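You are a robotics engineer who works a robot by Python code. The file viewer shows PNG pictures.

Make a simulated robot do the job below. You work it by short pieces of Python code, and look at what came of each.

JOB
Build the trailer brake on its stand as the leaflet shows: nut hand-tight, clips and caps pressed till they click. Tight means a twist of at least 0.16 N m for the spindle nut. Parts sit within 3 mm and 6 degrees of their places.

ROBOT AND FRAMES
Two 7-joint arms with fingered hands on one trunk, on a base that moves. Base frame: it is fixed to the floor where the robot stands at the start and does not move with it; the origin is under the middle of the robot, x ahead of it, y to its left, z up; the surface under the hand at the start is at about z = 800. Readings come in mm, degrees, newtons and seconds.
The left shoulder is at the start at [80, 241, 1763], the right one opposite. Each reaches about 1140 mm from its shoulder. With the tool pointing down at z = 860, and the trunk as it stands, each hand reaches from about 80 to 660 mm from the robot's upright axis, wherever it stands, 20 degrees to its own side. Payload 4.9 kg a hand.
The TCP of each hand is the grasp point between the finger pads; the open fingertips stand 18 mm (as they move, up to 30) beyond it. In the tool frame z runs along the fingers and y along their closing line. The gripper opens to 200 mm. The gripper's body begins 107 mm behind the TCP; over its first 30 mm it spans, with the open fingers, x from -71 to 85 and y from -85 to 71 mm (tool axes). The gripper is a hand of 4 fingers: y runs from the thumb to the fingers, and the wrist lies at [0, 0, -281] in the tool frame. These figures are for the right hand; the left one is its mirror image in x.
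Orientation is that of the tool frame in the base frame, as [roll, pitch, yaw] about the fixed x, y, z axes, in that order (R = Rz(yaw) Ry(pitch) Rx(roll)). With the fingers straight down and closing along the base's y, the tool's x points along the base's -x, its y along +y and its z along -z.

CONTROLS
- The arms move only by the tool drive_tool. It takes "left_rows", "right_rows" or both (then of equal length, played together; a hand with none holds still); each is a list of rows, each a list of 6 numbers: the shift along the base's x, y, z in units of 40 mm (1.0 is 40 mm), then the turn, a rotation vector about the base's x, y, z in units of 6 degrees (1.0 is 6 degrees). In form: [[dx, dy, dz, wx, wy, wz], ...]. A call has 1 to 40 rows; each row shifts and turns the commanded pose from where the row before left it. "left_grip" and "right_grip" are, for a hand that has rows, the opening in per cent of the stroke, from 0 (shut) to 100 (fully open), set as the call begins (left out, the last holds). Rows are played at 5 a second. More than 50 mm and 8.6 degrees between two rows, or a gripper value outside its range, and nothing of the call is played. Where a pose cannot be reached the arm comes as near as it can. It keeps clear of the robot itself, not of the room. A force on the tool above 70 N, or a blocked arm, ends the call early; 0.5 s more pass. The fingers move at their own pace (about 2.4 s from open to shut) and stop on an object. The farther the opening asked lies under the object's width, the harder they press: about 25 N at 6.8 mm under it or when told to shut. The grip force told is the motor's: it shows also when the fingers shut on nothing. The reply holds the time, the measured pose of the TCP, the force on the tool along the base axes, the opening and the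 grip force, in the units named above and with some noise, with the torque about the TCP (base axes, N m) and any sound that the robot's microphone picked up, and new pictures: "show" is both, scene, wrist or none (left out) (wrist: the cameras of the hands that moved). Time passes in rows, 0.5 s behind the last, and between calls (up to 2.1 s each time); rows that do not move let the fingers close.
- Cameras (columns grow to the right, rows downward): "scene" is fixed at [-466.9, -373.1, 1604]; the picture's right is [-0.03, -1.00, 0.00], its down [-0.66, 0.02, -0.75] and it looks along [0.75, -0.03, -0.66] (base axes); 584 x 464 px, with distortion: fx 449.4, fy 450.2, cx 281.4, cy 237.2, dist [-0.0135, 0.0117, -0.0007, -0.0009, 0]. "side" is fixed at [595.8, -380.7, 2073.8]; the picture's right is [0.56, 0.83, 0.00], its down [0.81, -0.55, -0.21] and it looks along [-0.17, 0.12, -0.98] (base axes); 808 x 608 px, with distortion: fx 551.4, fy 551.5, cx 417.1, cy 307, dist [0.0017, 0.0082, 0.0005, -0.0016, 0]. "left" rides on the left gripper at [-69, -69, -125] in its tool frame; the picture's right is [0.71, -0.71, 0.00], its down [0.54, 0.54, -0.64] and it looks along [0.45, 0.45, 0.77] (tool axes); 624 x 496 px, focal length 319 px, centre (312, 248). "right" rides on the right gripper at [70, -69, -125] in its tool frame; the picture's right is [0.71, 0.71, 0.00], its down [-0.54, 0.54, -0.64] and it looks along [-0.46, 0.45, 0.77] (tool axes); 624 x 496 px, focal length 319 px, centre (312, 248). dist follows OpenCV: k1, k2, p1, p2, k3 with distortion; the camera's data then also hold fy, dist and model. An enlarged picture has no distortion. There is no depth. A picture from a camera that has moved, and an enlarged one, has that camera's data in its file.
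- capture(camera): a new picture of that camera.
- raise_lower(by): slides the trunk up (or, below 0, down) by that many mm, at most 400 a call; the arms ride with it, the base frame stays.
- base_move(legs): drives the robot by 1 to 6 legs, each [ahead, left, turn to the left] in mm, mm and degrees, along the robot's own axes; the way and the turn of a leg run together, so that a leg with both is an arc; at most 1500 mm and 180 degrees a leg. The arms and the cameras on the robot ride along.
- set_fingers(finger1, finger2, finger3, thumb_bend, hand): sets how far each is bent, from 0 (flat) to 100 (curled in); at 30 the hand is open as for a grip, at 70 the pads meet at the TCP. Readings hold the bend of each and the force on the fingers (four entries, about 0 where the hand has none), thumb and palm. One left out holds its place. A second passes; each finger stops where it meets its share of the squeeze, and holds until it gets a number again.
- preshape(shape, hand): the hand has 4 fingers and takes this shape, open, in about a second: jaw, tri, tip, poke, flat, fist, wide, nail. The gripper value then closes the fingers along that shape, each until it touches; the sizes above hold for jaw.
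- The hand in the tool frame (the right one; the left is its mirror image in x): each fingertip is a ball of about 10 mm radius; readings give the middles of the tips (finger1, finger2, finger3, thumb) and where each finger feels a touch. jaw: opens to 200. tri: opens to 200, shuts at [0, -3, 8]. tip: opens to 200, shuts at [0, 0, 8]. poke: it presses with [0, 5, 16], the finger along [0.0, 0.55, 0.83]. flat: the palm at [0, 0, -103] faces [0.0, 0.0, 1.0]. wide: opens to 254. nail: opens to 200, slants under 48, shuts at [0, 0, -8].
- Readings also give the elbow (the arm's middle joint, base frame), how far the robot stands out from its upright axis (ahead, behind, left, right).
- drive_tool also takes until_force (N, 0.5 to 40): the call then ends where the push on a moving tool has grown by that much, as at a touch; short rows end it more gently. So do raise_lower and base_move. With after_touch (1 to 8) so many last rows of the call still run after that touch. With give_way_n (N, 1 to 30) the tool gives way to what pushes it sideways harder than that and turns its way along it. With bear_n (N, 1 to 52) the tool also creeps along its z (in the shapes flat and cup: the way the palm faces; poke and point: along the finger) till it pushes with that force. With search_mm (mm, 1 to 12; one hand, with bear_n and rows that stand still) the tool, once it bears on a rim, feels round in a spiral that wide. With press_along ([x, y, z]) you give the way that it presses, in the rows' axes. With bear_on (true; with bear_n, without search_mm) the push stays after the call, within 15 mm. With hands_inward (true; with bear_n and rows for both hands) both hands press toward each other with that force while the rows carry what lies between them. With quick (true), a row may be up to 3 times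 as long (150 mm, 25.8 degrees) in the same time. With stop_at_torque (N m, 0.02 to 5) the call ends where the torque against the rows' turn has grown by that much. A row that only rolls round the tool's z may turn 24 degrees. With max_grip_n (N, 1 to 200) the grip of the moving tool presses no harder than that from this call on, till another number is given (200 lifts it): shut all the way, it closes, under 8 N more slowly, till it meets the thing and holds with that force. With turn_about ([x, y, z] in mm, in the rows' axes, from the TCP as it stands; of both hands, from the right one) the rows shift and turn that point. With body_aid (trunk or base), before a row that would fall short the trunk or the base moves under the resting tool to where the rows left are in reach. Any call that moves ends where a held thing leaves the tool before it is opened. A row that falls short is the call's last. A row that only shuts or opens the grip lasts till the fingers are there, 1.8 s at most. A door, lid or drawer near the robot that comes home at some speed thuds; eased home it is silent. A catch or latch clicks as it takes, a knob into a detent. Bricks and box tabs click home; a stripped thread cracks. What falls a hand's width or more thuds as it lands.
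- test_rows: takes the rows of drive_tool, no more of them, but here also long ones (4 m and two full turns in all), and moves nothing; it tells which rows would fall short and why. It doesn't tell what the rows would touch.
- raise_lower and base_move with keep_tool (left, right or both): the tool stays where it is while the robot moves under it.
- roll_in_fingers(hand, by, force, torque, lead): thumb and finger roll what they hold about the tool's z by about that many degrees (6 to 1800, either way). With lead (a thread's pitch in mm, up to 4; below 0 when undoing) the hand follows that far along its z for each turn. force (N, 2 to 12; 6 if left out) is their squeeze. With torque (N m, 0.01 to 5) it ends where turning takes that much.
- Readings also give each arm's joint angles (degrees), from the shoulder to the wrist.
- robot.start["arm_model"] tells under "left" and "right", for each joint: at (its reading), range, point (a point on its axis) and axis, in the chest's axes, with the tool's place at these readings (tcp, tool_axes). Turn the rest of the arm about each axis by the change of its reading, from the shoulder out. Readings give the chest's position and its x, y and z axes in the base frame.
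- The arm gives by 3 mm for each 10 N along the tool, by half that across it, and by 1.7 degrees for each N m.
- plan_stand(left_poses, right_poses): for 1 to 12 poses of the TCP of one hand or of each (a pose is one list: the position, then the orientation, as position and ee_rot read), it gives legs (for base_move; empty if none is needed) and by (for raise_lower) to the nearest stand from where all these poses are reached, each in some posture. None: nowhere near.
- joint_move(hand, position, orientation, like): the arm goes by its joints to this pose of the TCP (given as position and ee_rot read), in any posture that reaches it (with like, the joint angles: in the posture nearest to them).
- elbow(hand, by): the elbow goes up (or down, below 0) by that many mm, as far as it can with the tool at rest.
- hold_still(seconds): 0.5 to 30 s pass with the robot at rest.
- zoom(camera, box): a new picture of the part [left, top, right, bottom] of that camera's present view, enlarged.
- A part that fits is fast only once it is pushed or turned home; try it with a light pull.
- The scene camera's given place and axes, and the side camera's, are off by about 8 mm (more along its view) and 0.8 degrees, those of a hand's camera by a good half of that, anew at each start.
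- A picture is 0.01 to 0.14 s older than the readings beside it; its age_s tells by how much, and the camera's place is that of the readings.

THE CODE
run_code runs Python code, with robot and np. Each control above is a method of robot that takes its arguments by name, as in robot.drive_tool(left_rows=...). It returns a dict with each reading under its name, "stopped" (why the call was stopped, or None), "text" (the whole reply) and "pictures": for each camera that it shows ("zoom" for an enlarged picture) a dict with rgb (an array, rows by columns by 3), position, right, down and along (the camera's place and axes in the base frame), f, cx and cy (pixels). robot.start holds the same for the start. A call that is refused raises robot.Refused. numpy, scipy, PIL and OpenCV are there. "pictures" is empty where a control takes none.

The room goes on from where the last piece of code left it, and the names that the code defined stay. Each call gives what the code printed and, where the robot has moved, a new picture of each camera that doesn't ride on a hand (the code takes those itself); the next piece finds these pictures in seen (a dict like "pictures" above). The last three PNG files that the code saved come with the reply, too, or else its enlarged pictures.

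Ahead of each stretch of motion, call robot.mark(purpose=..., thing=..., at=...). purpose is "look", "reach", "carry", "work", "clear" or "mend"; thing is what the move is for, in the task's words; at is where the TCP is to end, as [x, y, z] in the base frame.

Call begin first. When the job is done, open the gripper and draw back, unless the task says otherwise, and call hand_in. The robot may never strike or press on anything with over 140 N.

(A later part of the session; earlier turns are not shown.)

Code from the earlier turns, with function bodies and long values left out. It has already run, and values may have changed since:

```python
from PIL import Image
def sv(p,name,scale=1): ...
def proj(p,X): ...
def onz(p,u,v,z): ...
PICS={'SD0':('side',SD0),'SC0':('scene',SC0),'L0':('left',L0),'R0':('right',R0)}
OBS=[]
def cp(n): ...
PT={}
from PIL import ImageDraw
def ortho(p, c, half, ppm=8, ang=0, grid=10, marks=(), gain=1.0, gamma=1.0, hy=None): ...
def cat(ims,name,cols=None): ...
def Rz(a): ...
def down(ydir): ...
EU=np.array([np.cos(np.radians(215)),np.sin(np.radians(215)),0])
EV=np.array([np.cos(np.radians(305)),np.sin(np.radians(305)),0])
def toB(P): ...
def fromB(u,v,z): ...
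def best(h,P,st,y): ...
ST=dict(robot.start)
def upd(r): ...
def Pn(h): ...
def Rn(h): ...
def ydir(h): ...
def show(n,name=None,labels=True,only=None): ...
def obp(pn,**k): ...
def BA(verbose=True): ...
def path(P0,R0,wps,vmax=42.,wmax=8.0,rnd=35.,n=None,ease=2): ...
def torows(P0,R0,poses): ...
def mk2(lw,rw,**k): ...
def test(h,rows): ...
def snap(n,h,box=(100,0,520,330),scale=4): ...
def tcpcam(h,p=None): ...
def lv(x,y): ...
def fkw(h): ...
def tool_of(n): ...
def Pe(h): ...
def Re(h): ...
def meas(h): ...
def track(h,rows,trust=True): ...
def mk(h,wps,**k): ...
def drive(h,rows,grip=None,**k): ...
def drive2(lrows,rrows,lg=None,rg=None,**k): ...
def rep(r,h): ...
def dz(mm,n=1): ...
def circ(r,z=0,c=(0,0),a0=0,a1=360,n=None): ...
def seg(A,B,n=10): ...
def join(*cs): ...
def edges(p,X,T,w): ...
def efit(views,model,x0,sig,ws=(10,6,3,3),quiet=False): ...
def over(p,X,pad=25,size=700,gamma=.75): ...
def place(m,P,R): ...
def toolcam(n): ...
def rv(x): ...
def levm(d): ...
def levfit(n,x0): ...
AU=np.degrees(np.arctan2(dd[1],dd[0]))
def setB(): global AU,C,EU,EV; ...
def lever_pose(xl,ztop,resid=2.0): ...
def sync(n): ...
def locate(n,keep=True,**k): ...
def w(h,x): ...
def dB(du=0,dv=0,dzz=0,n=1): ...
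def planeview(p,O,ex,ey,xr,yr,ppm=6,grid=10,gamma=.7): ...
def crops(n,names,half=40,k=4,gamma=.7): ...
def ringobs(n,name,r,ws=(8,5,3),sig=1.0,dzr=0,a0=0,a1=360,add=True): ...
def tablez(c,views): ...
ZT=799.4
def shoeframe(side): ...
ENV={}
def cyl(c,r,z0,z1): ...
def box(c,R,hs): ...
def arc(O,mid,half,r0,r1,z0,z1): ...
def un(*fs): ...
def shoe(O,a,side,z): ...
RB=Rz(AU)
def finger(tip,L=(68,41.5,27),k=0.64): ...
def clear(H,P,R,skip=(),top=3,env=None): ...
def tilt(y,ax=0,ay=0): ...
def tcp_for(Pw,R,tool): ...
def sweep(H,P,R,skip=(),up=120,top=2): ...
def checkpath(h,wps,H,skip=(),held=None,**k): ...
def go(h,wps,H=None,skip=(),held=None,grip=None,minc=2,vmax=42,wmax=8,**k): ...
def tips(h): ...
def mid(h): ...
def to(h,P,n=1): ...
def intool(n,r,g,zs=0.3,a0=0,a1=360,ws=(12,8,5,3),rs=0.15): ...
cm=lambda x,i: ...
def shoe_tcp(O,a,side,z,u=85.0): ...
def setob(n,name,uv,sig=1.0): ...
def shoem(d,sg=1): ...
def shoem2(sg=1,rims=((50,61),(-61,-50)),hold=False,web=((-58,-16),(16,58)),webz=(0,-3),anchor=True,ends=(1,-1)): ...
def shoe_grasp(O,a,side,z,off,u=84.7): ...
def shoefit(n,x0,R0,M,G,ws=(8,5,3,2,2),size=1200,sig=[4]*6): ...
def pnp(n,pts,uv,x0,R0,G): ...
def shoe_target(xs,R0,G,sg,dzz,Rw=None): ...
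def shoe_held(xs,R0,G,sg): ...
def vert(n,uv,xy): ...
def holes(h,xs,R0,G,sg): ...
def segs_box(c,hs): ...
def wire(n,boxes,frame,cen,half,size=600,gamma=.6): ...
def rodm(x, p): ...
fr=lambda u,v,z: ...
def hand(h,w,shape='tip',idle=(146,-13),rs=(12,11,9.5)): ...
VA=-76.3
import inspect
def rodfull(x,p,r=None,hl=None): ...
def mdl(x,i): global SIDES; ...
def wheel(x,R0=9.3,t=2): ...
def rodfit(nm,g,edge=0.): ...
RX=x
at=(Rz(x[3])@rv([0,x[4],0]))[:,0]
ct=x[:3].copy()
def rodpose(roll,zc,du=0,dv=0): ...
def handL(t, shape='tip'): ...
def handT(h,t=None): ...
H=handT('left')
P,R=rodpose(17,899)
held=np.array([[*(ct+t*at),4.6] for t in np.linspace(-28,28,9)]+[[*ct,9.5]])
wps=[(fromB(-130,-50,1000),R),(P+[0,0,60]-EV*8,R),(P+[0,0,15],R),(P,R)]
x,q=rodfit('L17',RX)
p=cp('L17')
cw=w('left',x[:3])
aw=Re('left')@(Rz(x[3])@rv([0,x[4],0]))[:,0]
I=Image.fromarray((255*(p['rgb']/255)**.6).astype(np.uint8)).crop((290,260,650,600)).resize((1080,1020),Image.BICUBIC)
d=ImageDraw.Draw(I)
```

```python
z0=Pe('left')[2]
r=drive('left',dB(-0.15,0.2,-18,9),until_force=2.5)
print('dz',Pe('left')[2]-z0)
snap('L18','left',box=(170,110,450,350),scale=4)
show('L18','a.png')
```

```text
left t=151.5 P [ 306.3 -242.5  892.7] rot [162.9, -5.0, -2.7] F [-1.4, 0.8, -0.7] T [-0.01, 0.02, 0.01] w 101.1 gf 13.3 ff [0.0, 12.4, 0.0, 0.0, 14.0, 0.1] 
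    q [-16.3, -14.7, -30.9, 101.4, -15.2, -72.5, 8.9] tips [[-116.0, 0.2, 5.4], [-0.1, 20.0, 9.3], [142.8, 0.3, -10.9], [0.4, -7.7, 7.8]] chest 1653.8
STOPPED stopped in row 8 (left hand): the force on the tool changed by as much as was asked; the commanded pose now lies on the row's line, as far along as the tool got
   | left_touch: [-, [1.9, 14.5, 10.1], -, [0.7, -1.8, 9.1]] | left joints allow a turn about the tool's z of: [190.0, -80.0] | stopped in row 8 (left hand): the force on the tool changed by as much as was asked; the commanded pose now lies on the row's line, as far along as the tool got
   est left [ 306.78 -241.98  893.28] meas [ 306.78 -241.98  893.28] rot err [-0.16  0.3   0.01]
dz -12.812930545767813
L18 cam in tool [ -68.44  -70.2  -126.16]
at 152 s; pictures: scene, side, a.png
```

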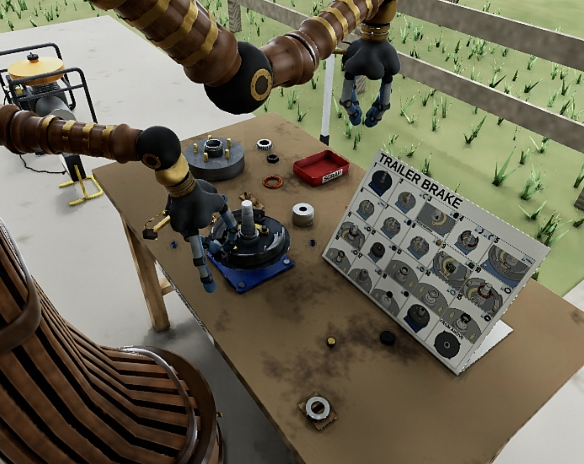

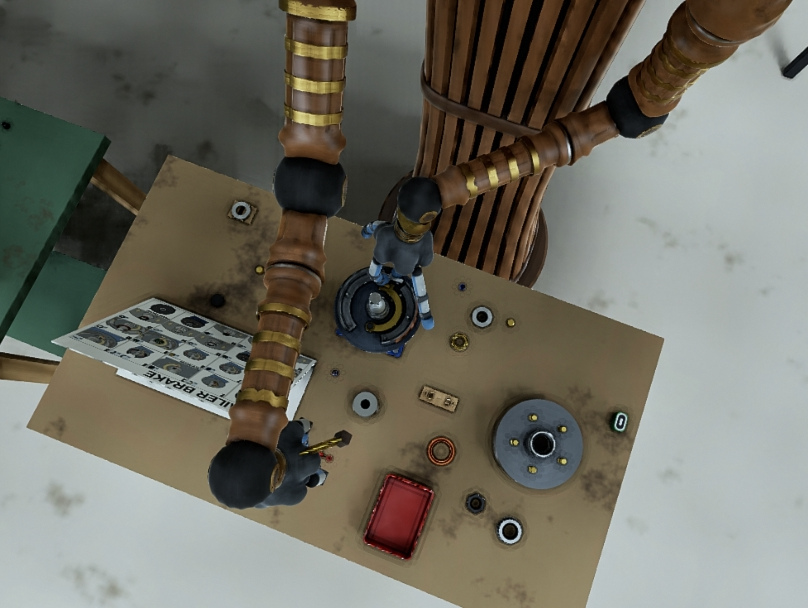

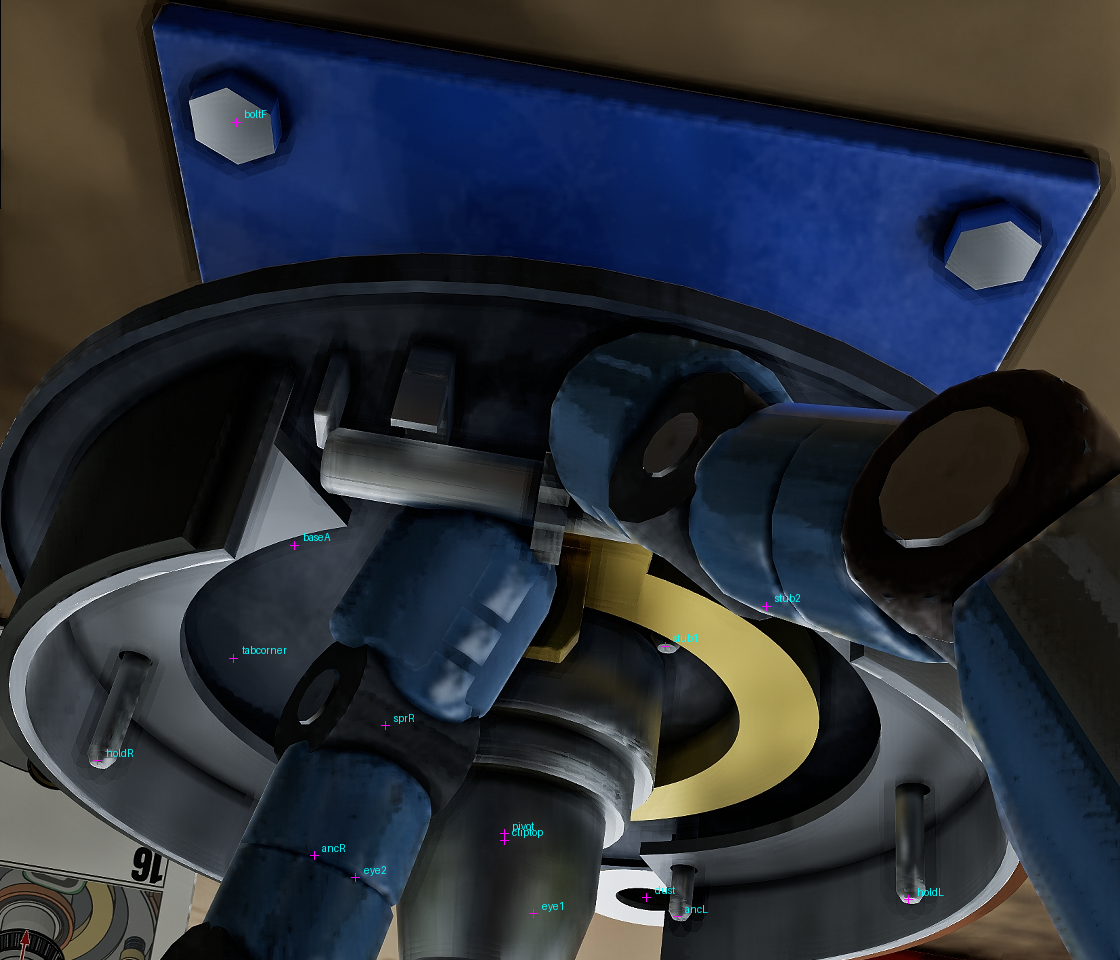

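```python
locate('L18',holdR=(99,762),holdL=(909,899),ancL=(679,916),stub1=(667,649),boltF=(231,126,2))
x,q=rodfit('L18',RX)
cw=w('left',x[:3]); aw=Re('left')@(Rz(x[3])@rv([0,x[4],0]))[:,0]
print('rod centre',toB(cw),'ends',toB(cw+31*aw),toB(cw-31*aw))
print([ (k,ST[k]) for k in ST if k.startswith('left_') and 'bend' in k or k=='left_fingers'])
print([k for k in ST if k.startswith('left_')])
t=tips('left')
for a,b in((0,0),(2,4),(3,6),(4,8),(6,10)):
    t2=t.copy(); t2[1,1]+=a; t2[3,1]-=b; print(a,b,clear(handT('left',t2),Pe('left'),Re('left'),top=4))
cat(crops('L18',[fromB(25,VA,885)],half=110,k=4),'a.png')
```

```text
locate L18 [-0.06 -0.36 -0.29 -0.04 -0.    0.09] res [ 0.3  0.3  0.5  0.8 -0.7  0.9 -1.2 -1.8  2.6 -0.8]
sync left by [0.18 0.76 0.53] [-0.16  0.14 -0.06]
L18 [  0.57   5.16   9.6  142.67  -5.91   4.41  31.  ] edge 0.0069001181569915675
rod centre [ -0.15 -76.55 886.24] ends [ 30.85 -76.71 886.45] [-31.15 -76.38 886.03]
[('left_bend', [26.0, 65.0, 0.0, 70.0])]
['left_position', 'left_ee_rot', 'left_ft_force', 'left_ft_torque', 'left_grip_width', 'left_gripper_force', 'left_shape', 'left_bend', 'left_finger forces', 'left_fingertips', 'left_joint angles', 'left_elbow', 'left_mean force', 'left_touch']
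0 0 [(0.1, 'forks', 'th'), (0.4, 'lever', 'f2n'), (2.2, 'tang', 'f2'), (2.8, 'plate', 'thn')]
2 4 [(-0.7, 'forks', 'th'), (0.9, 'lever', 'f2n'), (1.6, 'plate', 'thn'), (1.7, 'tang', 'f2')]
3 6 [(-0.5, 'forks', 'th'), (1.0, 'lever', 'f2n'), (1.0, 'plate', 'thn'), (1.3, 'tang', 'f2')]
4 8 [(0.1, 'forks', 'th'), (0.4, 'plate', 'thn'), (0.9, 'tang', 'f2'), (1.2, 'lever', 'f2n')]
6 10 [(-0.2, 'plate', 'thn'), (0.4, 'tang', 'f2'), (0.9, 'forks', 'th'), (2.1, 'lever', 'f2n')]
at 152 s; pictures: a.png
```

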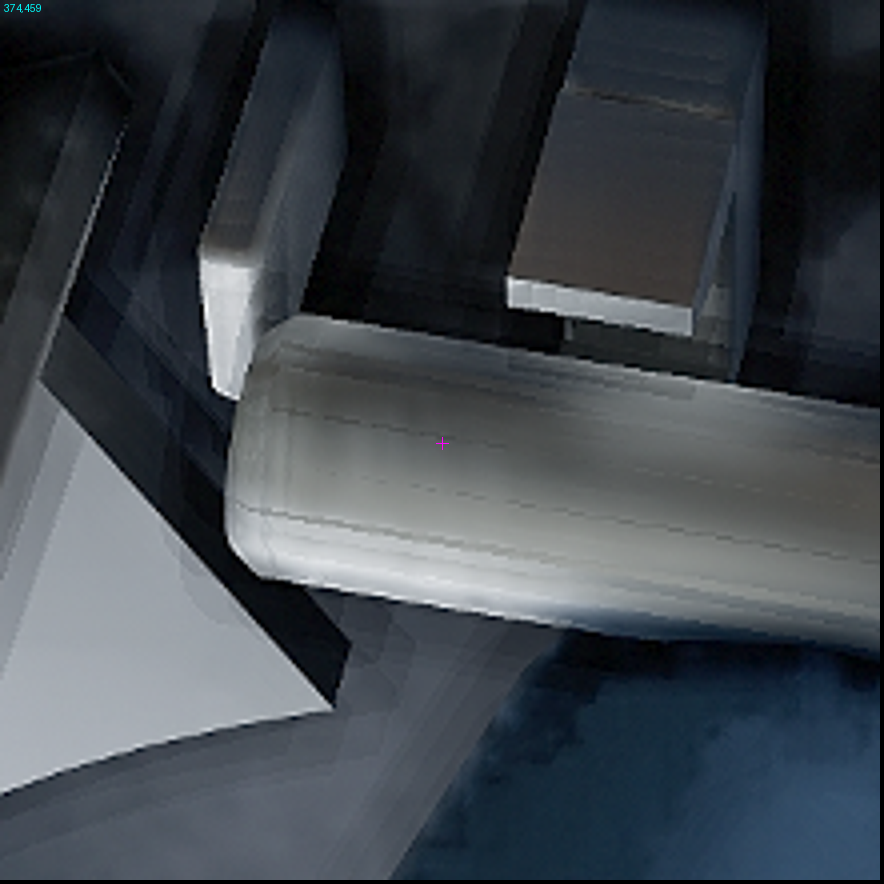

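```python
robot.mark(purpose='clear',thing='adjuster',at=fromB(0,VA-20,980).round().tolist())
r=upd(robot.set_fingers(hand='left',finger2=63,thumb_bend=66)); rep(r,'left'); print(ST['left_bend'])
snap('L19','left',box=(170,110,450,350),scale=4)
show('L19','a.png',only=['holdL'])
```

```text
left t=152.8 P [ 306.2 -242.6  892.8] rot [163.0, -5.2, -2.7] F [-1.4, 1.6, 0.2] T [0.01, 0.01, 0.03] w 101.5 gf 1.4 ff [0.0, 0.0, 0.1, 0.0, 2.1, 0.0] 
    q [-16.3, -14.6, -30.9, 101.4, -15.2, -72.6, 8.9] tips [[-116.0, 0.2, 5.4], [-0.3, 25.4, 9.9], [140.4, 0.1, -7.7], [0.0, -14.3, 8.3]] chest 1653.8
   | left_mean force: [-1.12, 0.55, 0.36] | left_touch: [-, -, -, [4.7, -13.5, 11.9]] | right_mean force: [0.02, 0.08, -0.17]
[26.0, 63.0, 0.0, 68.0]
L19 cam in tool [ -67.98  -70.23 -126.33]
at 153 s; pictures: scene, side, a.png
```

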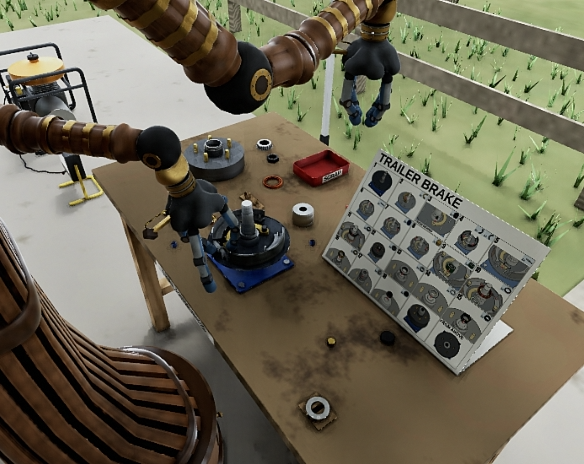

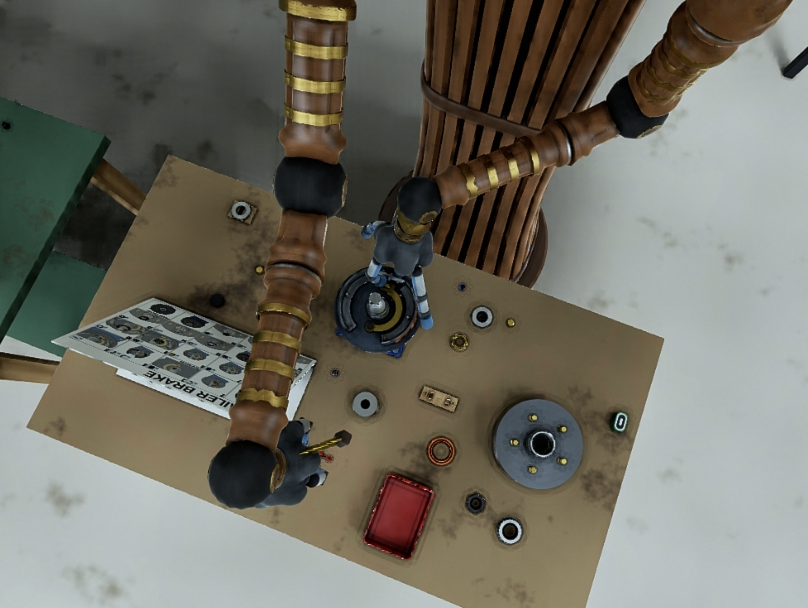

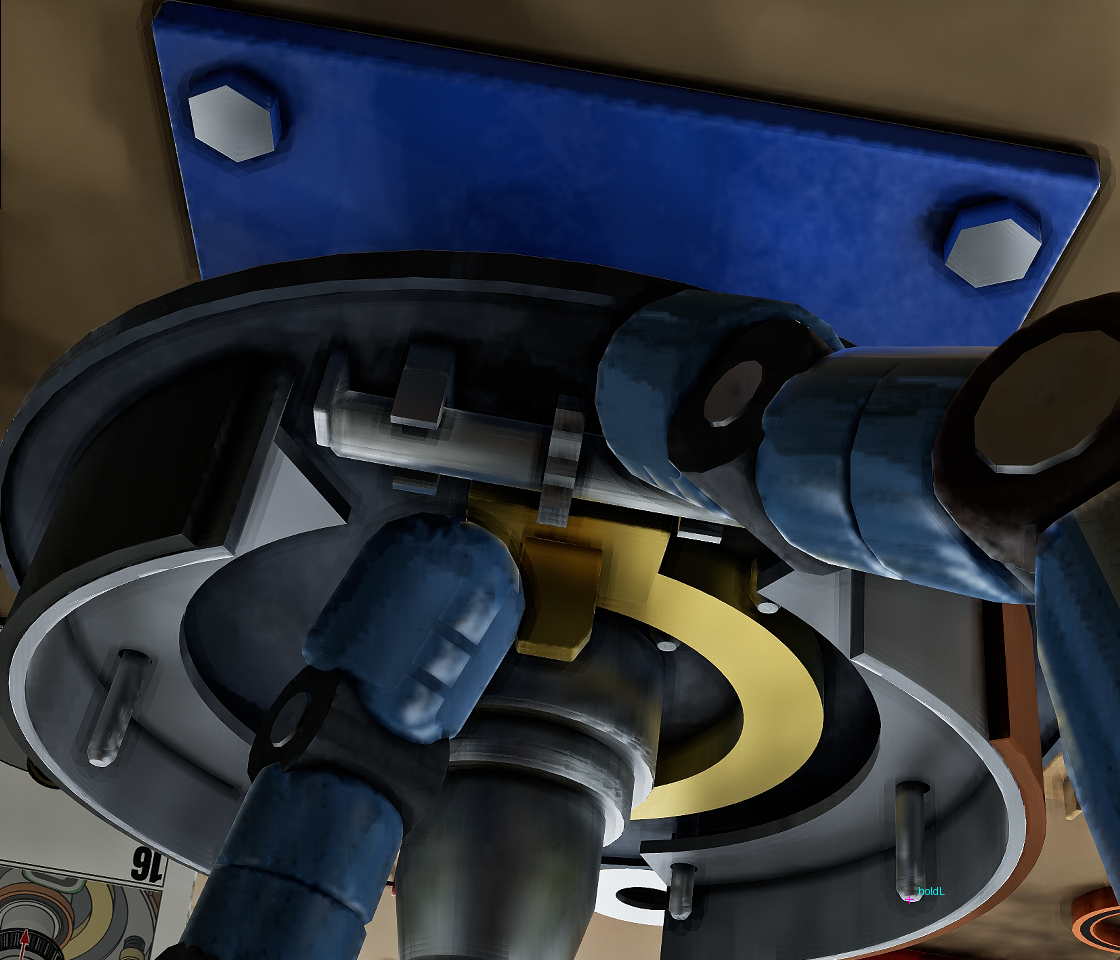

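```python
ENV['adj']=un(box(fromB(0,VA,880),RB,[31,4.5,4.5]),box(fromB(0,VA,880),RB,[2,9.3,9.3]))
H=handT('left'); P0,R0=Pe('left'),Re('left')
Rs=down(AU+90-360)
Ph=np.array([*PT['sprL'][:2],965.])
wps=[(P0+[0,0,22]-EV*2,None),(P0+[0,0,75]-EV*25-EU*20,rv(EU*10)@down(-82)),(Ph,Rs)]
checkpath('left',wps,H,skip=('forks','lever','tang','plate','adj'))
Hn=hand('left',22,'nail',idle=[(146,-13),(116,6)])
print(clear(Hn,np.array([*PT['sprL'][:2],ZT+6.5]),Rs,skip=('table','sprL'),top=4), clear(hand('left',200,'nail'),Ph,Rs))
for z in(903,905): print(clear(Hn,fromB(-72,0,z),Rs,skip=('holdL',),top=5))
r=go('left',wps,H,skip=('forks','lever','tang','plate','adj'),vmax=36)
r=upd(robot.preshape(shape='nail',hand='left')); rep(r,'left')
snap('L20','left',box=(100,0,520,330),scale=3)
show('L20','a.png')
```

```text
path 8 rows [(12.8, 'shoeR', 'f2', 0), (22.4, 'shoeL', 'b', 0), (28.6, 'spindle', 'f2', 0), (33.9, 'holdL', 'b', 0)]
[(24.8, 'plate', '-x'), (25.1, 'capL', '+x'), (34.1, 'obear', 'f2'), (37.9, 'forks', '-x')] [(81.4, 'shoeL', 'f2n'), (90.7, 'adj', '-x'), (91.7, 'holdL', 'f2n')]
[(-10.1, 'spindle', '-x'), (3.1, 'holdR', '-x'), (3.2, 'shoeL', 'thn'), (7.7, 'shoeR', '-x'), (18.7, 'plate', '-x')]
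[(-8.1, 'spindle', '-x'), (4.1, 'shoeL', 'thn'), (5.1, 'holdR', '-x'), (9.5, 'shoeR', '-x'), (20.7, 'plate', '-x')]
path 9 rows [(12.4, 'shoeR', 'f2', 0), (22.0, 'shoeL', 'b', 0), (28.4, 'spindle', 'f2', 0), (33.5, 'holdL', 'b', 0)]
left t=154.9 P [ 408.7 -115.2  966.2] rot [179.7, 0.1, 35.0] F [0.0, -0.7, -1.3] T [-0.01, -0.01, 0.01] w 102.5 gf 0.0 ff [0.0, 0.0, 0.0, 0.1, 0.0, 0.0] 
    q [-4.1, -24.0, -22.4, 120.5, -9.1, -97.8, 23.0] tips [[-116.0, 0.2, 5.4], [0.3, 27.2, 7.6], [139.4, -0.4, -8.3], [0.5, -19.4, 7.9]] chest 1653.8
   | left joints allow a turn about the tool's z of: [240.0, -20.0]
   est left [ 407.6  -114.1   965.32] meas [ 408.3  -114.33  965.6 ] rot err [-0.29 -0.11  0.12]
left t=155.8 P [ 408.7 -115.6  966.4] rot [179.7, -0.1, 34.9] F [0.4, 0.2, -0.7] T [0.0, 0.0, 0.03] w 187.8 gf 0.1 ff [0.0, 0.1, 0.0, 0.1, 0.0, 0.0] 
    q [-4.2, -23.8, -22.6, 120.5, -9.3, -97.9, 23.1] tips [[-140.7, -0.6, -8.9], [0.1, 108.2, 9.3], [143.4, -0.4, -11.0], [-0.4, -107.8, 9.2]] chest 1653.8
L20 cam in tool [ -69.79  -70.62 -124.49]
at 156 s; pictures: scene, side, a.png
```

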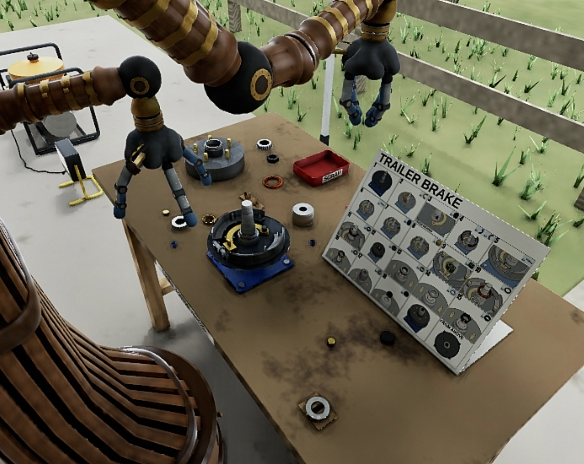

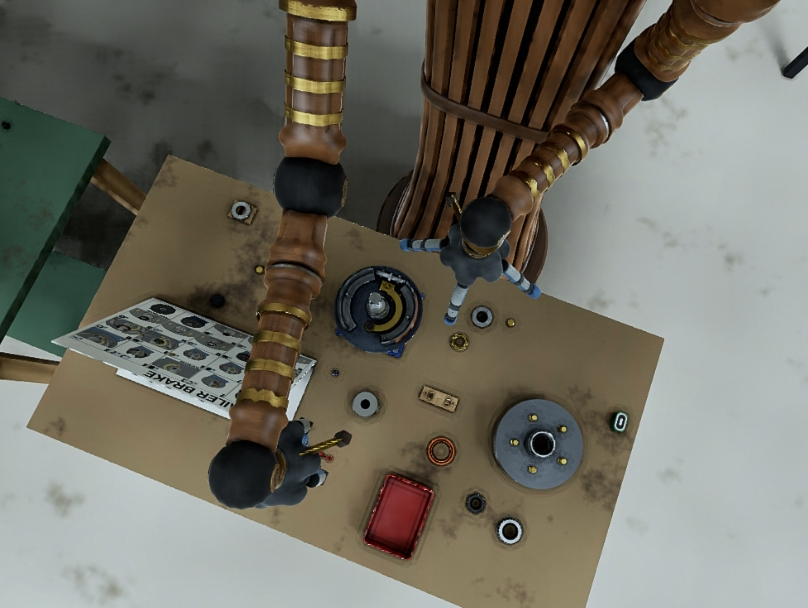

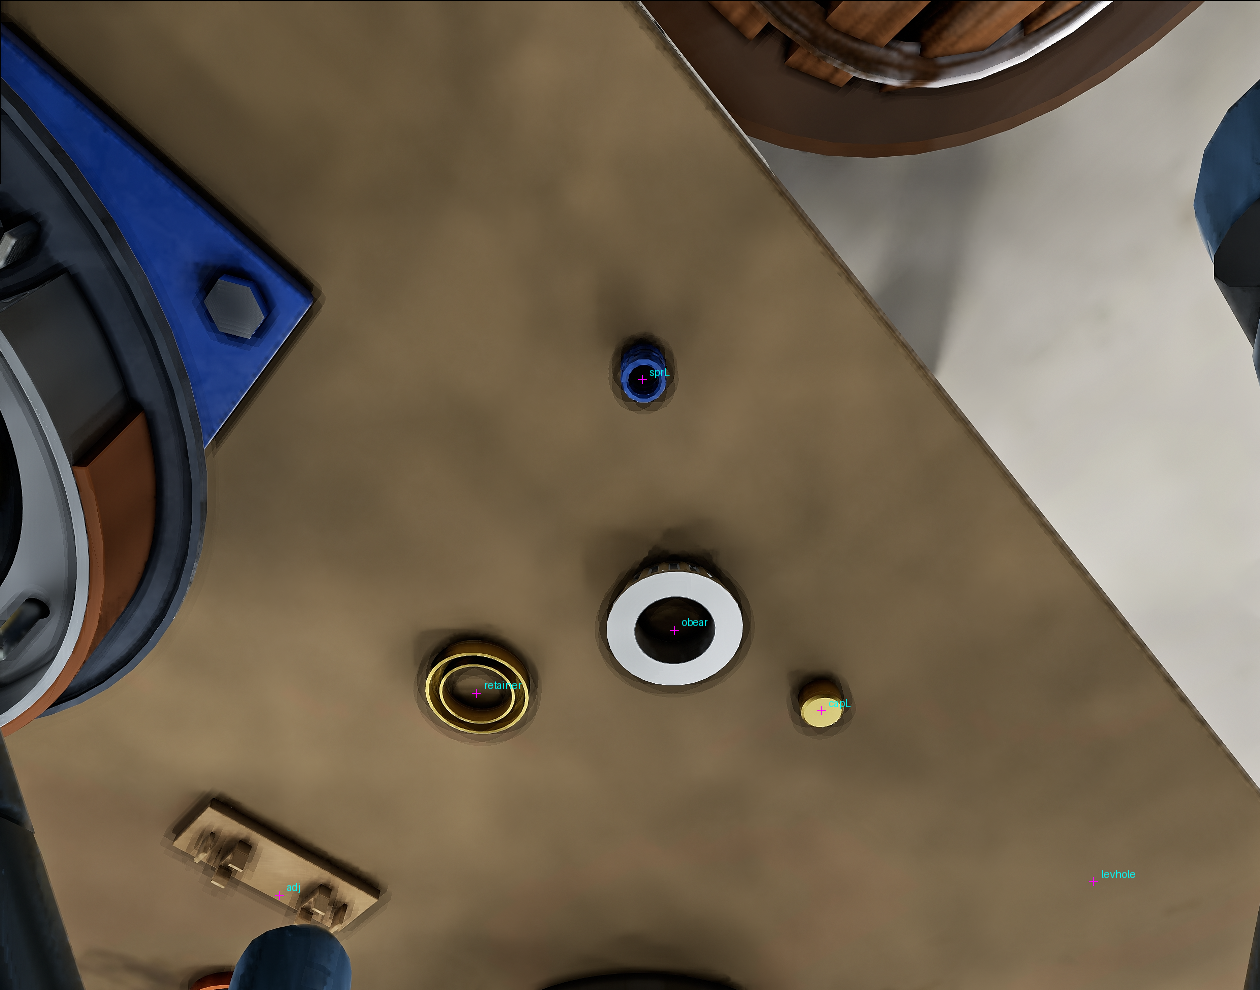

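```python
b=robot.capture(camera='side')['pictures']['side']; u,v=proj(b,fromB(0,0,885))
snap('SD3','side',box=(int(u)-55,int(v)-52,int(u)+55,int(v)+52),scale=6)
I=ortho(cp('SD3'),fromB(0,0,881),105,ppm=4,ang=AU,grid=20,gamma=.6); I.save('a.png')
snap('R29','right',box=(200,20,420,220),scale=5)
show('R29','b.png')
```

```text
R29 cam in tool [  69.63  -70.24 -126.27]
at 156 s; pictures: a.png, b.png
```

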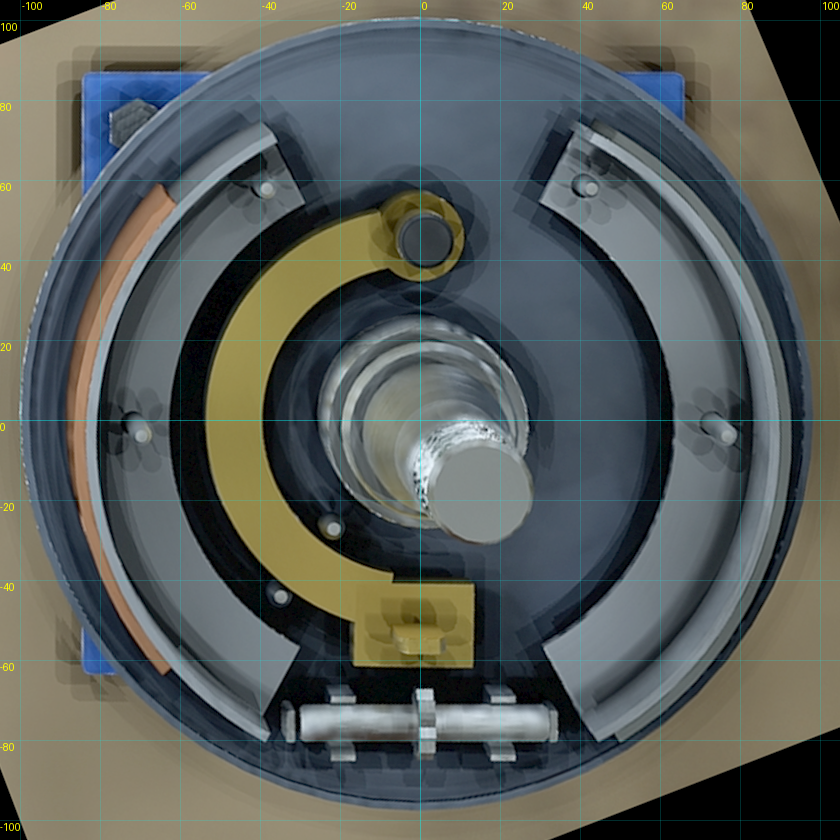

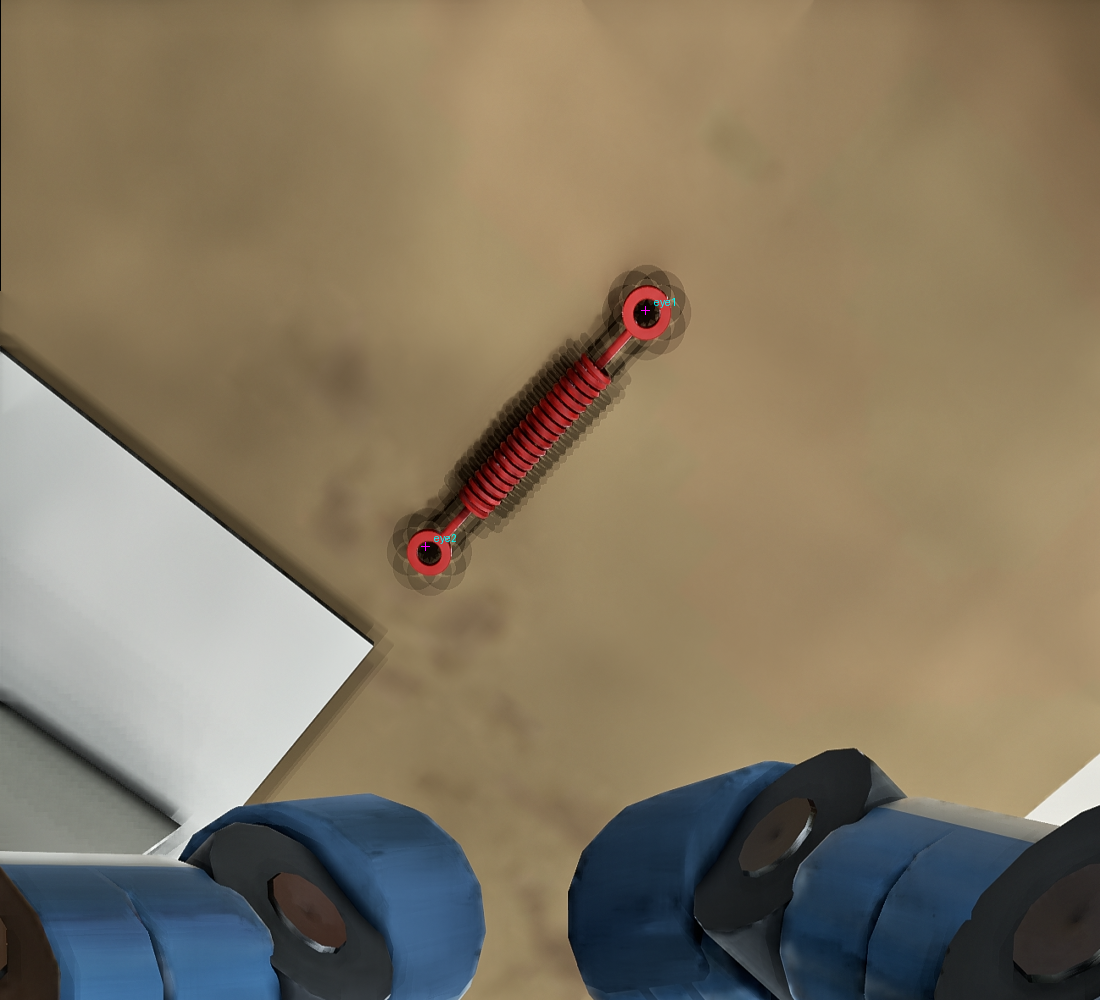

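```python
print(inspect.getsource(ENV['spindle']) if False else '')
for z in(885,895,900,910,918,925,940,960,980): 
    rr=np.linspace(5,30,251); d=ENV['spindle'](np.array([fromB(r_,0,z) for r_ in rr])); print(z,rr[np.argmin(abs(d))].round(1),end='; ')
print()
Hn=hand('right',9,'nail',idle=[(116,6)]); Hn2=hand('right',9,'nail',idle=[(146,-13)])
print(finger((14,-8.5))[[0,8,15,21,22]].round(1))
def sprpose(off,roll,lean,zr,ydir=None):
    # spring centre at tool x=-off ; right eye at height zr
    R=rv(EU*roll)@rv(EV*-lean)@down(AU+90)
    return tcp_for(fromB(40.35,59.5,zr),R,[-off-40.35,0,-3]),R
for off in(17,19):
  for roll in(8,12,16,20,24):
    for lean in(0,3,6):
        P,R=sprpose(off,roll,lean,891); print(off,roll,lean,'zL %.1f'%(P+R@[40.35-off,0,-3])[2],clear(Hn2,P,R,top=3))
```

```text
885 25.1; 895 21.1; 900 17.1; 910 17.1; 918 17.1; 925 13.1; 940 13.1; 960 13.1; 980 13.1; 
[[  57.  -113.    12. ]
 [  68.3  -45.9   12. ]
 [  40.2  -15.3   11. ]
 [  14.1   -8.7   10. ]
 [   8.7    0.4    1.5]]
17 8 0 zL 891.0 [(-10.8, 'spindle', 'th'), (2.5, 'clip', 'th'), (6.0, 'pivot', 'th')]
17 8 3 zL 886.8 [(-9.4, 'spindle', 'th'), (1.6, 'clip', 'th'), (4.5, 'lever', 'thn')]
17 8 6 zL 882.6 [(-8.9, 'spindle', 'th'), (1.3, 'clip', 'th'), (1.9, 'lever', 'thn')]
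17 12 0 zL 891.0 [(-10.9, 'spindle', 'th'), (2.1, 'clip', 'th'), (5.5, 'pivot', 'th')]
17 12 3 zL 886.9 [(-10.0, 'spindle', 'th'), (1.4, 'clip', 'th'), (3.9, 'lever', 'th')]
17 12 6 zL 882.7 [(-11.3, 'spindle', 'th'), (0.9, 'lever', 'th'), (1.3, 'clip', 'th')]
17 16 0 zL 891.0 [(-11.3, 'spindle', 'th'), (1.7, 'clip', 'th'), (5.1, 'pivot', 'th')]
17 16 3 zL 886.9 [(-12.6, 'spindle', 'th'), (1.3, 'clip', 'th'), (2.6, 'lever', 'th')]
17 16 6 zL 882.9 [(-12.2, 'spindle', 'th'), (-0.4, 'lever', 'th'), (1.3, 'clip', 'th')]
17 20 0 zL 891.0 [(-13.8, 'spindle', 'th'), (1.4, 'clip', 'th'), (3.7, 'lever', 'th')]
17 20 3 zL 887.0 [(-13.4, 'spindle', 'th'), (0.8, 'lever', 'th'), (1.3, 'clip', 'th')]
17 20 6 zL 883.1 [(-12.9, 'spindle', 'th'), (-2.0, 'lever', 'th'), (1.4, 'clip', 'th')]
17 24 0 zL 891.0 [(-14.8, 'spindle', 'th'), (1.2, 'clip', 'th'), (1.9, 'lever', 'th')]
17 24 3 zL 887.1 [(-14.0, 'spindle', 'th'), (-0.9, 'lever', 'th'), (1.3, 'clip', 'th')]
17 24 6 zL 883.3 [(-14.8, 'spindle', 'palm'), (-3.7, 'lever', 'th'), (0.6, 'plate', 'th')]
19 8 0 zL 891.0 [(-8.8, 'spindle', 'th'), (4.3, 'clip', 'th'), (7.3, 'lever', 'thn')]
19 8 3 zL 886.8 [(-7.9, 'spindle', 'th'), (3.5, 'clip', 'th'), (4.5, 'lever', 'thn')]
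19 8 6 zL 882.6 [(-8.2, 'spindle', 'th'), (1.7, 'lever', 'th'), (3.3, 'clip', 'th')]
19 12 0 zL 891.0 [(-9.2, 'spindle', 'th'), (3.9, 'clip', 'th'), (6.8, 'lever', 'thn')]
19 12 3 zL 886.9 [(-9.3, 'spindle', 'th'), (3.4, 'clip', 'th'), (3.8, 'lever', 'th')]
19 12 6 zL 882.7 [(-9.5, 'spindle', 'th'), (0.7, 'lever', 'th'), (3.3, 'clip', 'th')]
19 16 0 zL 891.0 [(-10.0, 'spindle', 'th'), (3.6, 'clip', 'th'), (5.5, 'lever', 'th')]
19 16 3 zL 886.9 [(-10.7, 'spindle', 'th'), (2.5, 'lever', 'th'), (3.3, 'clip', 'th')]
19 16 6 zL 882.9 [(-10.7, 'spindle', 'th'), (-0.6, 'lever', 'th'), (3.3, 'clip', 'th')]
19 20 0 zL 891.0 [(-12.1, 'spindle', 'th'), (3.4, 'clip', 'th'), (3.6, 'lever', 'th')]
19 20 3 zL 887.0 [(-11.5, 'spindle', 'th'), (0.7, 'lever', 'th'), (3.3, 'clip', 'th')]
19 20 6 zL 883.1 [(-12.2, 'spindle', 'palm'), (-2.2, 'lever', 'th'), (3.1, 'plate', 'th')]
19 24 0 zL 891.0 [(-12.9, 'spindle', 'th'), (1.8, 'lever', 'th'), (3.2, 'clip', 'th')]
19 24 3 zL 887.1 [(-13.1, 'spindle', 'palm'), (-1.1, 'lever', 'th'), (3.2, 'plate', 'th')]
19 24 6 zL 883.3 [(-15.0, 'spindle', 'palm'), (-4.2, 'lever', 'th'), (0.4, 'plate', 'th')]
at 156 s; pictures: none, as the robot has not moved
```

```python
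def sprpose(off,roll,lean,zr,ydir=None):
    R=rv(EU*-roll)@rv(EV*-lean)@down(AU+90)
    return tcp_for(fromB(40.35,59.5,zr),R,[-off-40.35,0,-3]),R
for off in(17,19):
  for roll in(8,12,16,20,24):
    for lean in(0,3,6):
        P,R=sprpose(off,roll,lean,891); print(off,roll,lean,'zL %.1f'%(P+R@[40.35-off,0,-3])[2],clear(Hn2,P,R,top=3),clear(Hn,P,R,top=1))
```

```text
17 8 0 zL 891.0 [(-7.9, 'spindle', 'th'), (4.8, 'clip', 'th'), (8.2, 'pivot', 'th')] [(-7.9, 'spindle', 'th')]
17 8 3 zL 886.8 [(-7.2, 'spindle', 'th'), (3.1, 'clip', 'th'), (6.6, 'lever', 'thn')] [(-7.2, 'spindle', 'th')]
17 8 6 zL 882.6 [(-6.4, 'spindle', 'th'), (1.9, 'clip', 'th'), (3.4, 'lever', 'thn')] [(-6.4, 'spindle', 'th')]
17 12 0 zL 891.0 [(-7.8, 'spindle', 'th'), (5.4, 'clip', 'th'), (8.9, 'pivot', 'th')] [(-7.8, 'spindle', 'th')]
17 12 3 zL 886.9 [(-5.7, 'spindle', 'th'), (3.7, 'clip', 'th'), (7.1, 'pivot', 'th')] [(-5.7, 'spindle', 'th')]
17 12 6 zL 882.7 [(-5.3, 'spindle', 'th'), (2.3, 'clip', 'th'), (4.1, 'lever', 'thn')] [(-5.3, 'spindle', 'th')]
17 16 0 zL 891.0 [(-6.9, 'spindle', 'th'), (5.8, 'clip', 'thn'), (9.0, 'pivot', 'thn')] [(-6.9, 'spindle', 'th')]
17 16 3 zL 886.9 [(-5.1, 'spindle', 'th'), (4.2, 'clip', 'th'), (6.2, 'plate', 'f2')] [(-5.1, 'spindle', 'th')]
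17 16 6 zL 882.9 [(-3.3, 'spindle', 'th'), (2.7, 'clip', 'th'), (3.2, 'plate', 'f2')] [(-3.3, 'spindle', 'th')]
17 20 0 zL 891.0 [(-5.1, 'spindle', 'th'), (5.9, 'clip', 'thn'), (6.3, 'plate', 'f2')] [(-5.1, 'spindle', 'th')]
17 20 3 zL 887.0 [(-3.6, 'spindle', 'th'), (3.4, 'plate', 'f2'), (4.8, 'clip', 'th')] [(-3.6, 'spindle', 'th')]
17 20 6 zL 883.1 [(-2.2, 'spindle', 'th'), (0.4, 'plate', 'f2'), (3.1, 'clip', 'th')] [(-2.2, 'spindle', 'th')]
17 24 0 zL 891.0 [(-2.4, 'spindle', 'th'), (3.4, 'plate', 'f2'), (6.0, 'clip', 'thn')] [(-2.4, 'spindle', 'th')]
17 24 3 zL 887.1 [(-1.4, 'spindle', 'th'), (0.5, 'plate', 'f2'), (5.2, 'clip', 'thn')] [(-1.4, 'spindle', 'th')]
17 24 6 zL 883.3 [(-2.4, 'plate', 'f2'), (-0.4, 'spindle', 'th'), (3.6, 'clip', 'th')] [(-2.4, 'plate', 'f2')]
19 8 0 zL 891.0 [(-5.9, 'spindle', 'th'), (6.3, 'clip', 'th'), (9.1, 'shoeL', 'thn')] [(-5.9, 'spindle', 'th')]
19 8 3 zL 886.8 [(-5.4, 'spindle', 'th'), (4.8, 'clip', 'th'), (6.6, 'lever', 'thn')] [(-5.4, 'spindle', 'th')]
19 8 6 zL 882.6 [(-4.6, 'spindle', 'th'), (3.3, 'lever', 'thn'), (3.8, 'clip', 'th')] [(-4.6, 'spindle', 'th')]
19 12 0 zL 891.0 [(-5.8, 'spindle', 'th'), (6.9, 'clip', 'th'), (9.6, 'shoeL', 'thn')] [(-5.8, 'spindle', 'th')]
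19 12 3 zL 886.9 [(-3.7, 'spindle', 'th'), (5.3, 'clip', 'th'), (7.2, 'lever', 'thn')] [(-3.7, 'spindle', 'th')]
19 12 6 zL 882.7 [(-3.6, 'spindle', 'th'), (3.9, 'lever', 'thn'), (4.1, 'clip', 'th')] [(-3.6, 'spindle', 'th')]
19 16 0 zL 891.0 [(-5.0, 'spindle', 'th'), (7.5, 'clip', 'th'), (9.3, 'plate', 'f2')] [(-5.0, 'spindle', 'th')]
19 16 3 zL 886.9 [(-3.1, 'spindle', 'th'), (5.8, 'clip', 'th'), (6.2, 'plate', 'f2')] [(-3.1, 'spindle', 'th')]
19 16 6 zL 882.9 [(-1.4, 'spindle', 'th'), (3.1, 'plate', 'f2'), (4.4, 'clip', 'th')] [(-1.4, 'spindle', 'th')]
19 20 0 zL 891.0 [(-3.3, 'spindle', 'th'), (6.4, 'plate', 'f2'), (7.8, 'clip', 'thn')] [(-3.3, 'spindle', 'th')]
19 20 3 zL 887.0 [(-1.8, 'spindle', 'th'), (3.3, 'plate', 'f2'), (6.3, 'clip', 'th')] [(-1.8, 'spindle', 'th')]
19 20 6 zL 883.1 [(-0.4, 'spindle', 'th'), (0.2, 'plate', 'f2'), (4.8, 'clip', 'th')] [(-0.4, 'spindle', 'th')]
19 24 0 zL 891.0 [(-0.8, 'spindle', 'th'), (3.5, 'plate', 'f2'), (7.9, 'clip', 'thn')] [(-0.8, 'spindle', 'th')]
19 24 3 zL 887.1 [(0.2, 'spindle', 'th'), (0.4, 'plate', 'f2'), (6.8, 'clip', 'th')] [(0.2, 'spindle', 'th')]
19 24 6 zL 883.3 [(-2.6, 'plate', 'f2'), (1.3, 'spindle', 'th'), (5.2, 'clip', 'th')] [(-2.6, 'plate', 'f2')]
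at 156 s; pictures: none, as the robot has not moved
```

```python
snap('R30','right',box=(0,0,420,380),scale=3)
p=cp('R30'); I=show('R30',only=['eye1','eye2']); d=ImageDraw.Draw(I)
for z in(800,850,900,950,1000):
    u,v=proj(p,fromB(152,335,z)); d.ellipse([u-4,v-4,u+4,v+4],outline=(255,0,255)); d.text((u+6,v),str(z),fill=(255,0,255))
I.save('a.png')
p=cp('R29')
E1=onz(p,647,312,806); E2=onz(p,429,552.5,806); print(toB(E1),toB(E2),np.linalg.norm(E1-E2))
print([ (o[0],o[1],np.round(o[2:4] if len(o)>3 else o[2],1)) for o in OBS if o[0] in('eye1','eye2')])
```

```text
R30 cam in tool [  69.63  -70.24 -126.27]
[-16.24 347.63 806.  ] [ 64.3  343.62 806.  ] 80.63473682889217
Traceback (most recent call last):
  File "code104", line 8, in <module>
    print([ (o[0],o[1],np.round(o[2:4] if len(o)>3 else o[2],1)) for o in OBS if o[0] in('eye1','eye2')])
                       ~~~~~~~~^^^^^^^^^^^^^^^^^^^^^^^^^^^^^^^^
ValueError: setting an array element with a sequence. The requested array has an inhomogeneous shape after 1 dimensions. The detected shape was (2,) + inhomogeneous part.
at 156 s; pictures: a.png
```

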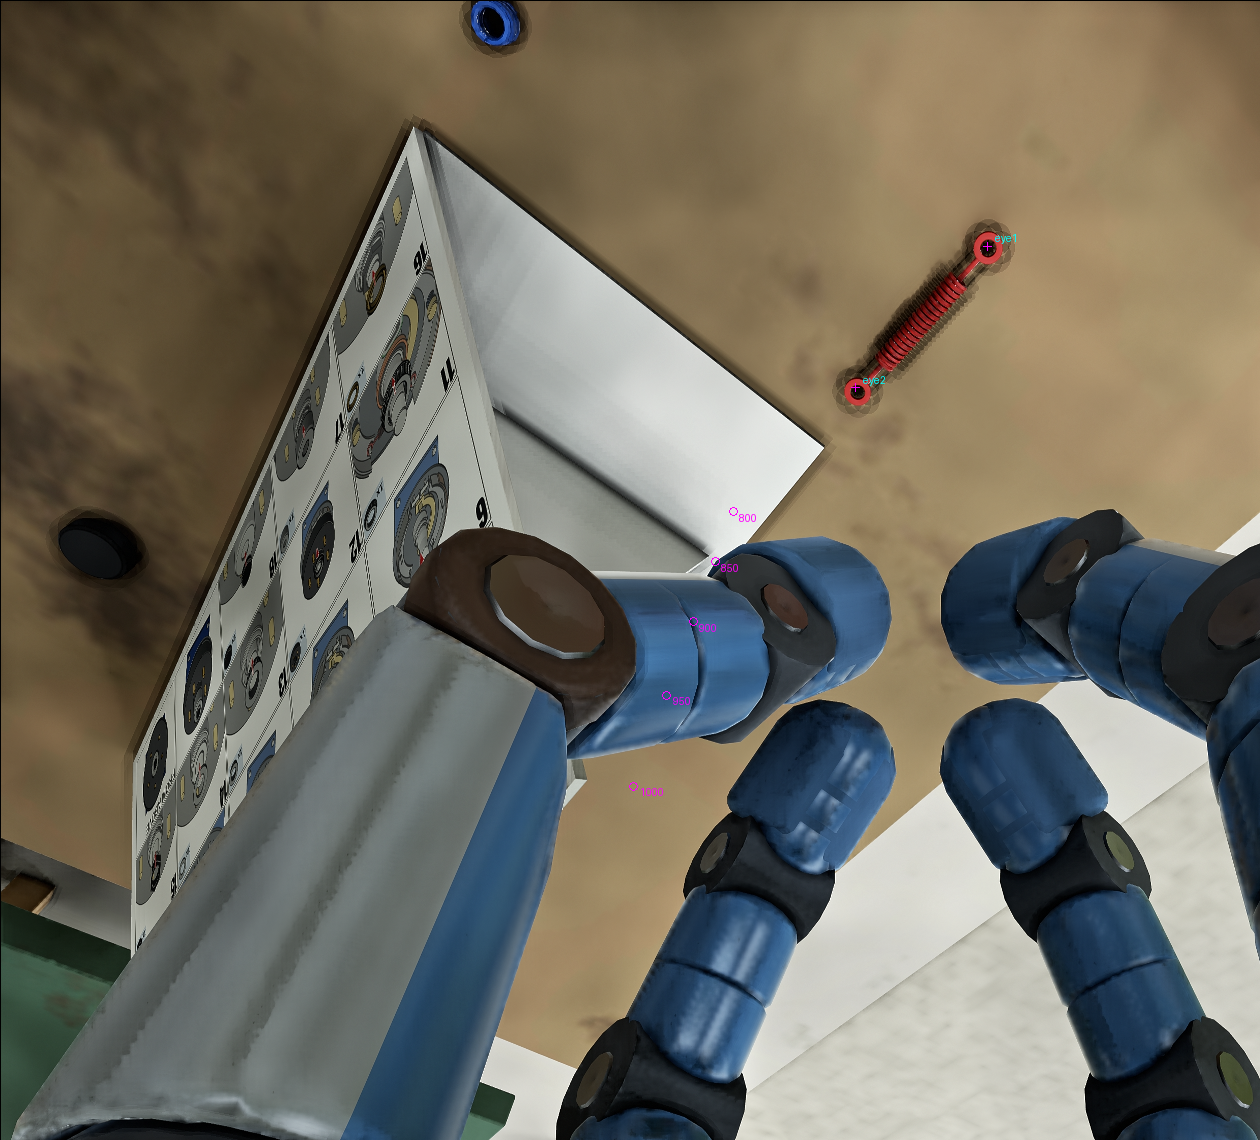

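```python
p=cp('R30'); print('fin',toB(onz(p,497,410,802)),toB(onz(p,708,553,802)),'foot corner',toB(onz(p,825,447,802)))
sc=(E1+E2)/2; sa=(E2-E1)/np.linalg.norm(E2-E1); yd=np.degrees(np.arctan2(sa[1],sa[0]))+90; print(yd)
Gs=sc-19*sa; Gs[2]=ZT+2; Rr=down(yd); print(Gs,toB(Gs))
Hn2=hand('right',20,'nail',idle=[(146,-13)])
print(sweep(Hn2,Gs,Rr,skip=('table','spring'),up=310,top=3), clear(hand('right',200,'nail'),Pe('right')-[0,0,110],Re('right')))
print(robot.test_rows(right_rows=[[*((Gs-Pe('right'))/40).tolist(),0,0,0]])['text'])
print(clear(hand('left',200,'nail'),Pe('left')-[0,0,100],Re('left')))
```

```text
fin [179.39 226.43 802.  ] [178.11 337.6  802.  ] foot corner [ 95.65 348.79 802.  ]
-57.98229077610753
[ 545.47 -599.15  801.4 ] [  5.05 346.57 801.4 ]
[(-6.9, 'tray', '+xn'), (1.1, 'leaflet', '-x'), (44.2, 'dust', 'th')] [(8.0, 'leaflet', '-x'), (139.5, 'dust', 'th'), (158.3, 'plate', 'thn')]
right hand would fall short: row 1 (row 1: the arm is stretched; short by 87.0 mm and 0.0 degrees; the last pose is in reach with the trunk moved by -100.0 mm; with body_aid the robot looks for a place from which the rows are in reach)
right fingertips at the last pose, as now bent (base frame): [[563.0, -589.0, 793.0], [556.0, -617.0, 793.0], [528.0, -610.0, 793.0], [535.0, -583.0, 792.0]]
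[(21.9, 'plate', '-x'), (36.3, 'forks', '-x'), (36.5, 'adj', '-x')]
at 156 s; pictures: scene, side
```

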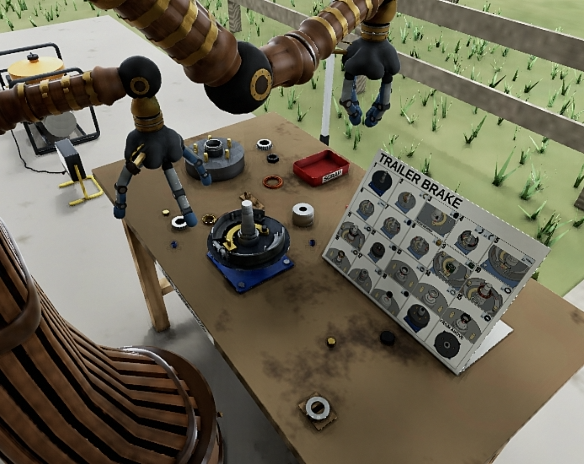

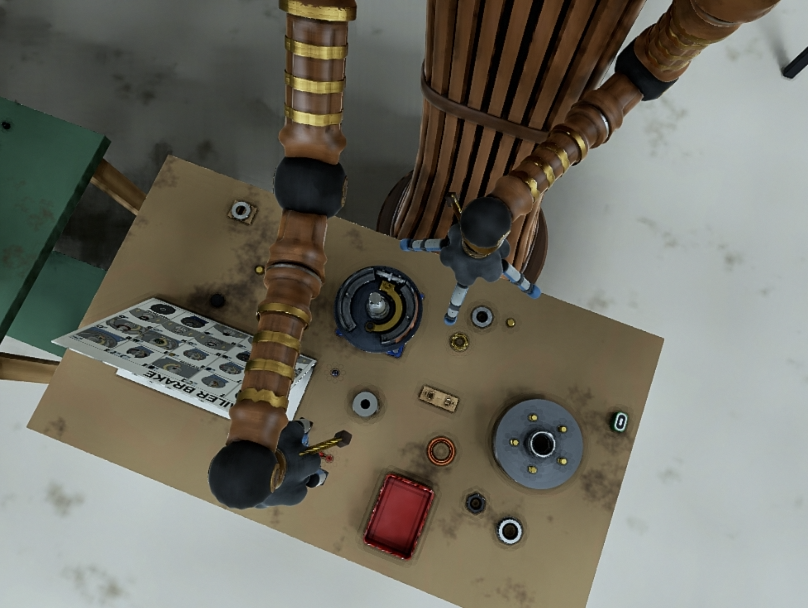

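```python
snap('R31','right',box=(380,0,624,200),scale=4)
sv(PICS['R31'][1],'a.png')
b=robot.capture(camera='side')['pictures']['side']; u,v=proj(b,fromB(-150,370,810))
snap('SD4','side',box=(int(u)-80,int(v)-70,int(u)+80,int(v)+70),scale=6)
I=ortho(cp('SD4'),fromB(-150,370,825),130,ppm=3.5,ang=AU,grid=20,gamma=.7); I.save('b.png')
print([ (c.cell_contents if not callable(c.cell_contents) else 'f') for c in ENV['tray'].__closure__])
```

```text
R31 cam in tool [  69.63  -70.24 -126.27]
[array([[-0.82,  0.57,  0.  ],
       [-0.57, -0.82,  0.  ],
       [ 0.  ,  0.  ,  1.  ]]), array([ 748.87, -522.83,  815.  ]), array([60., 82., 16.])]
at 156 s; pictures: a.png, b.png
```

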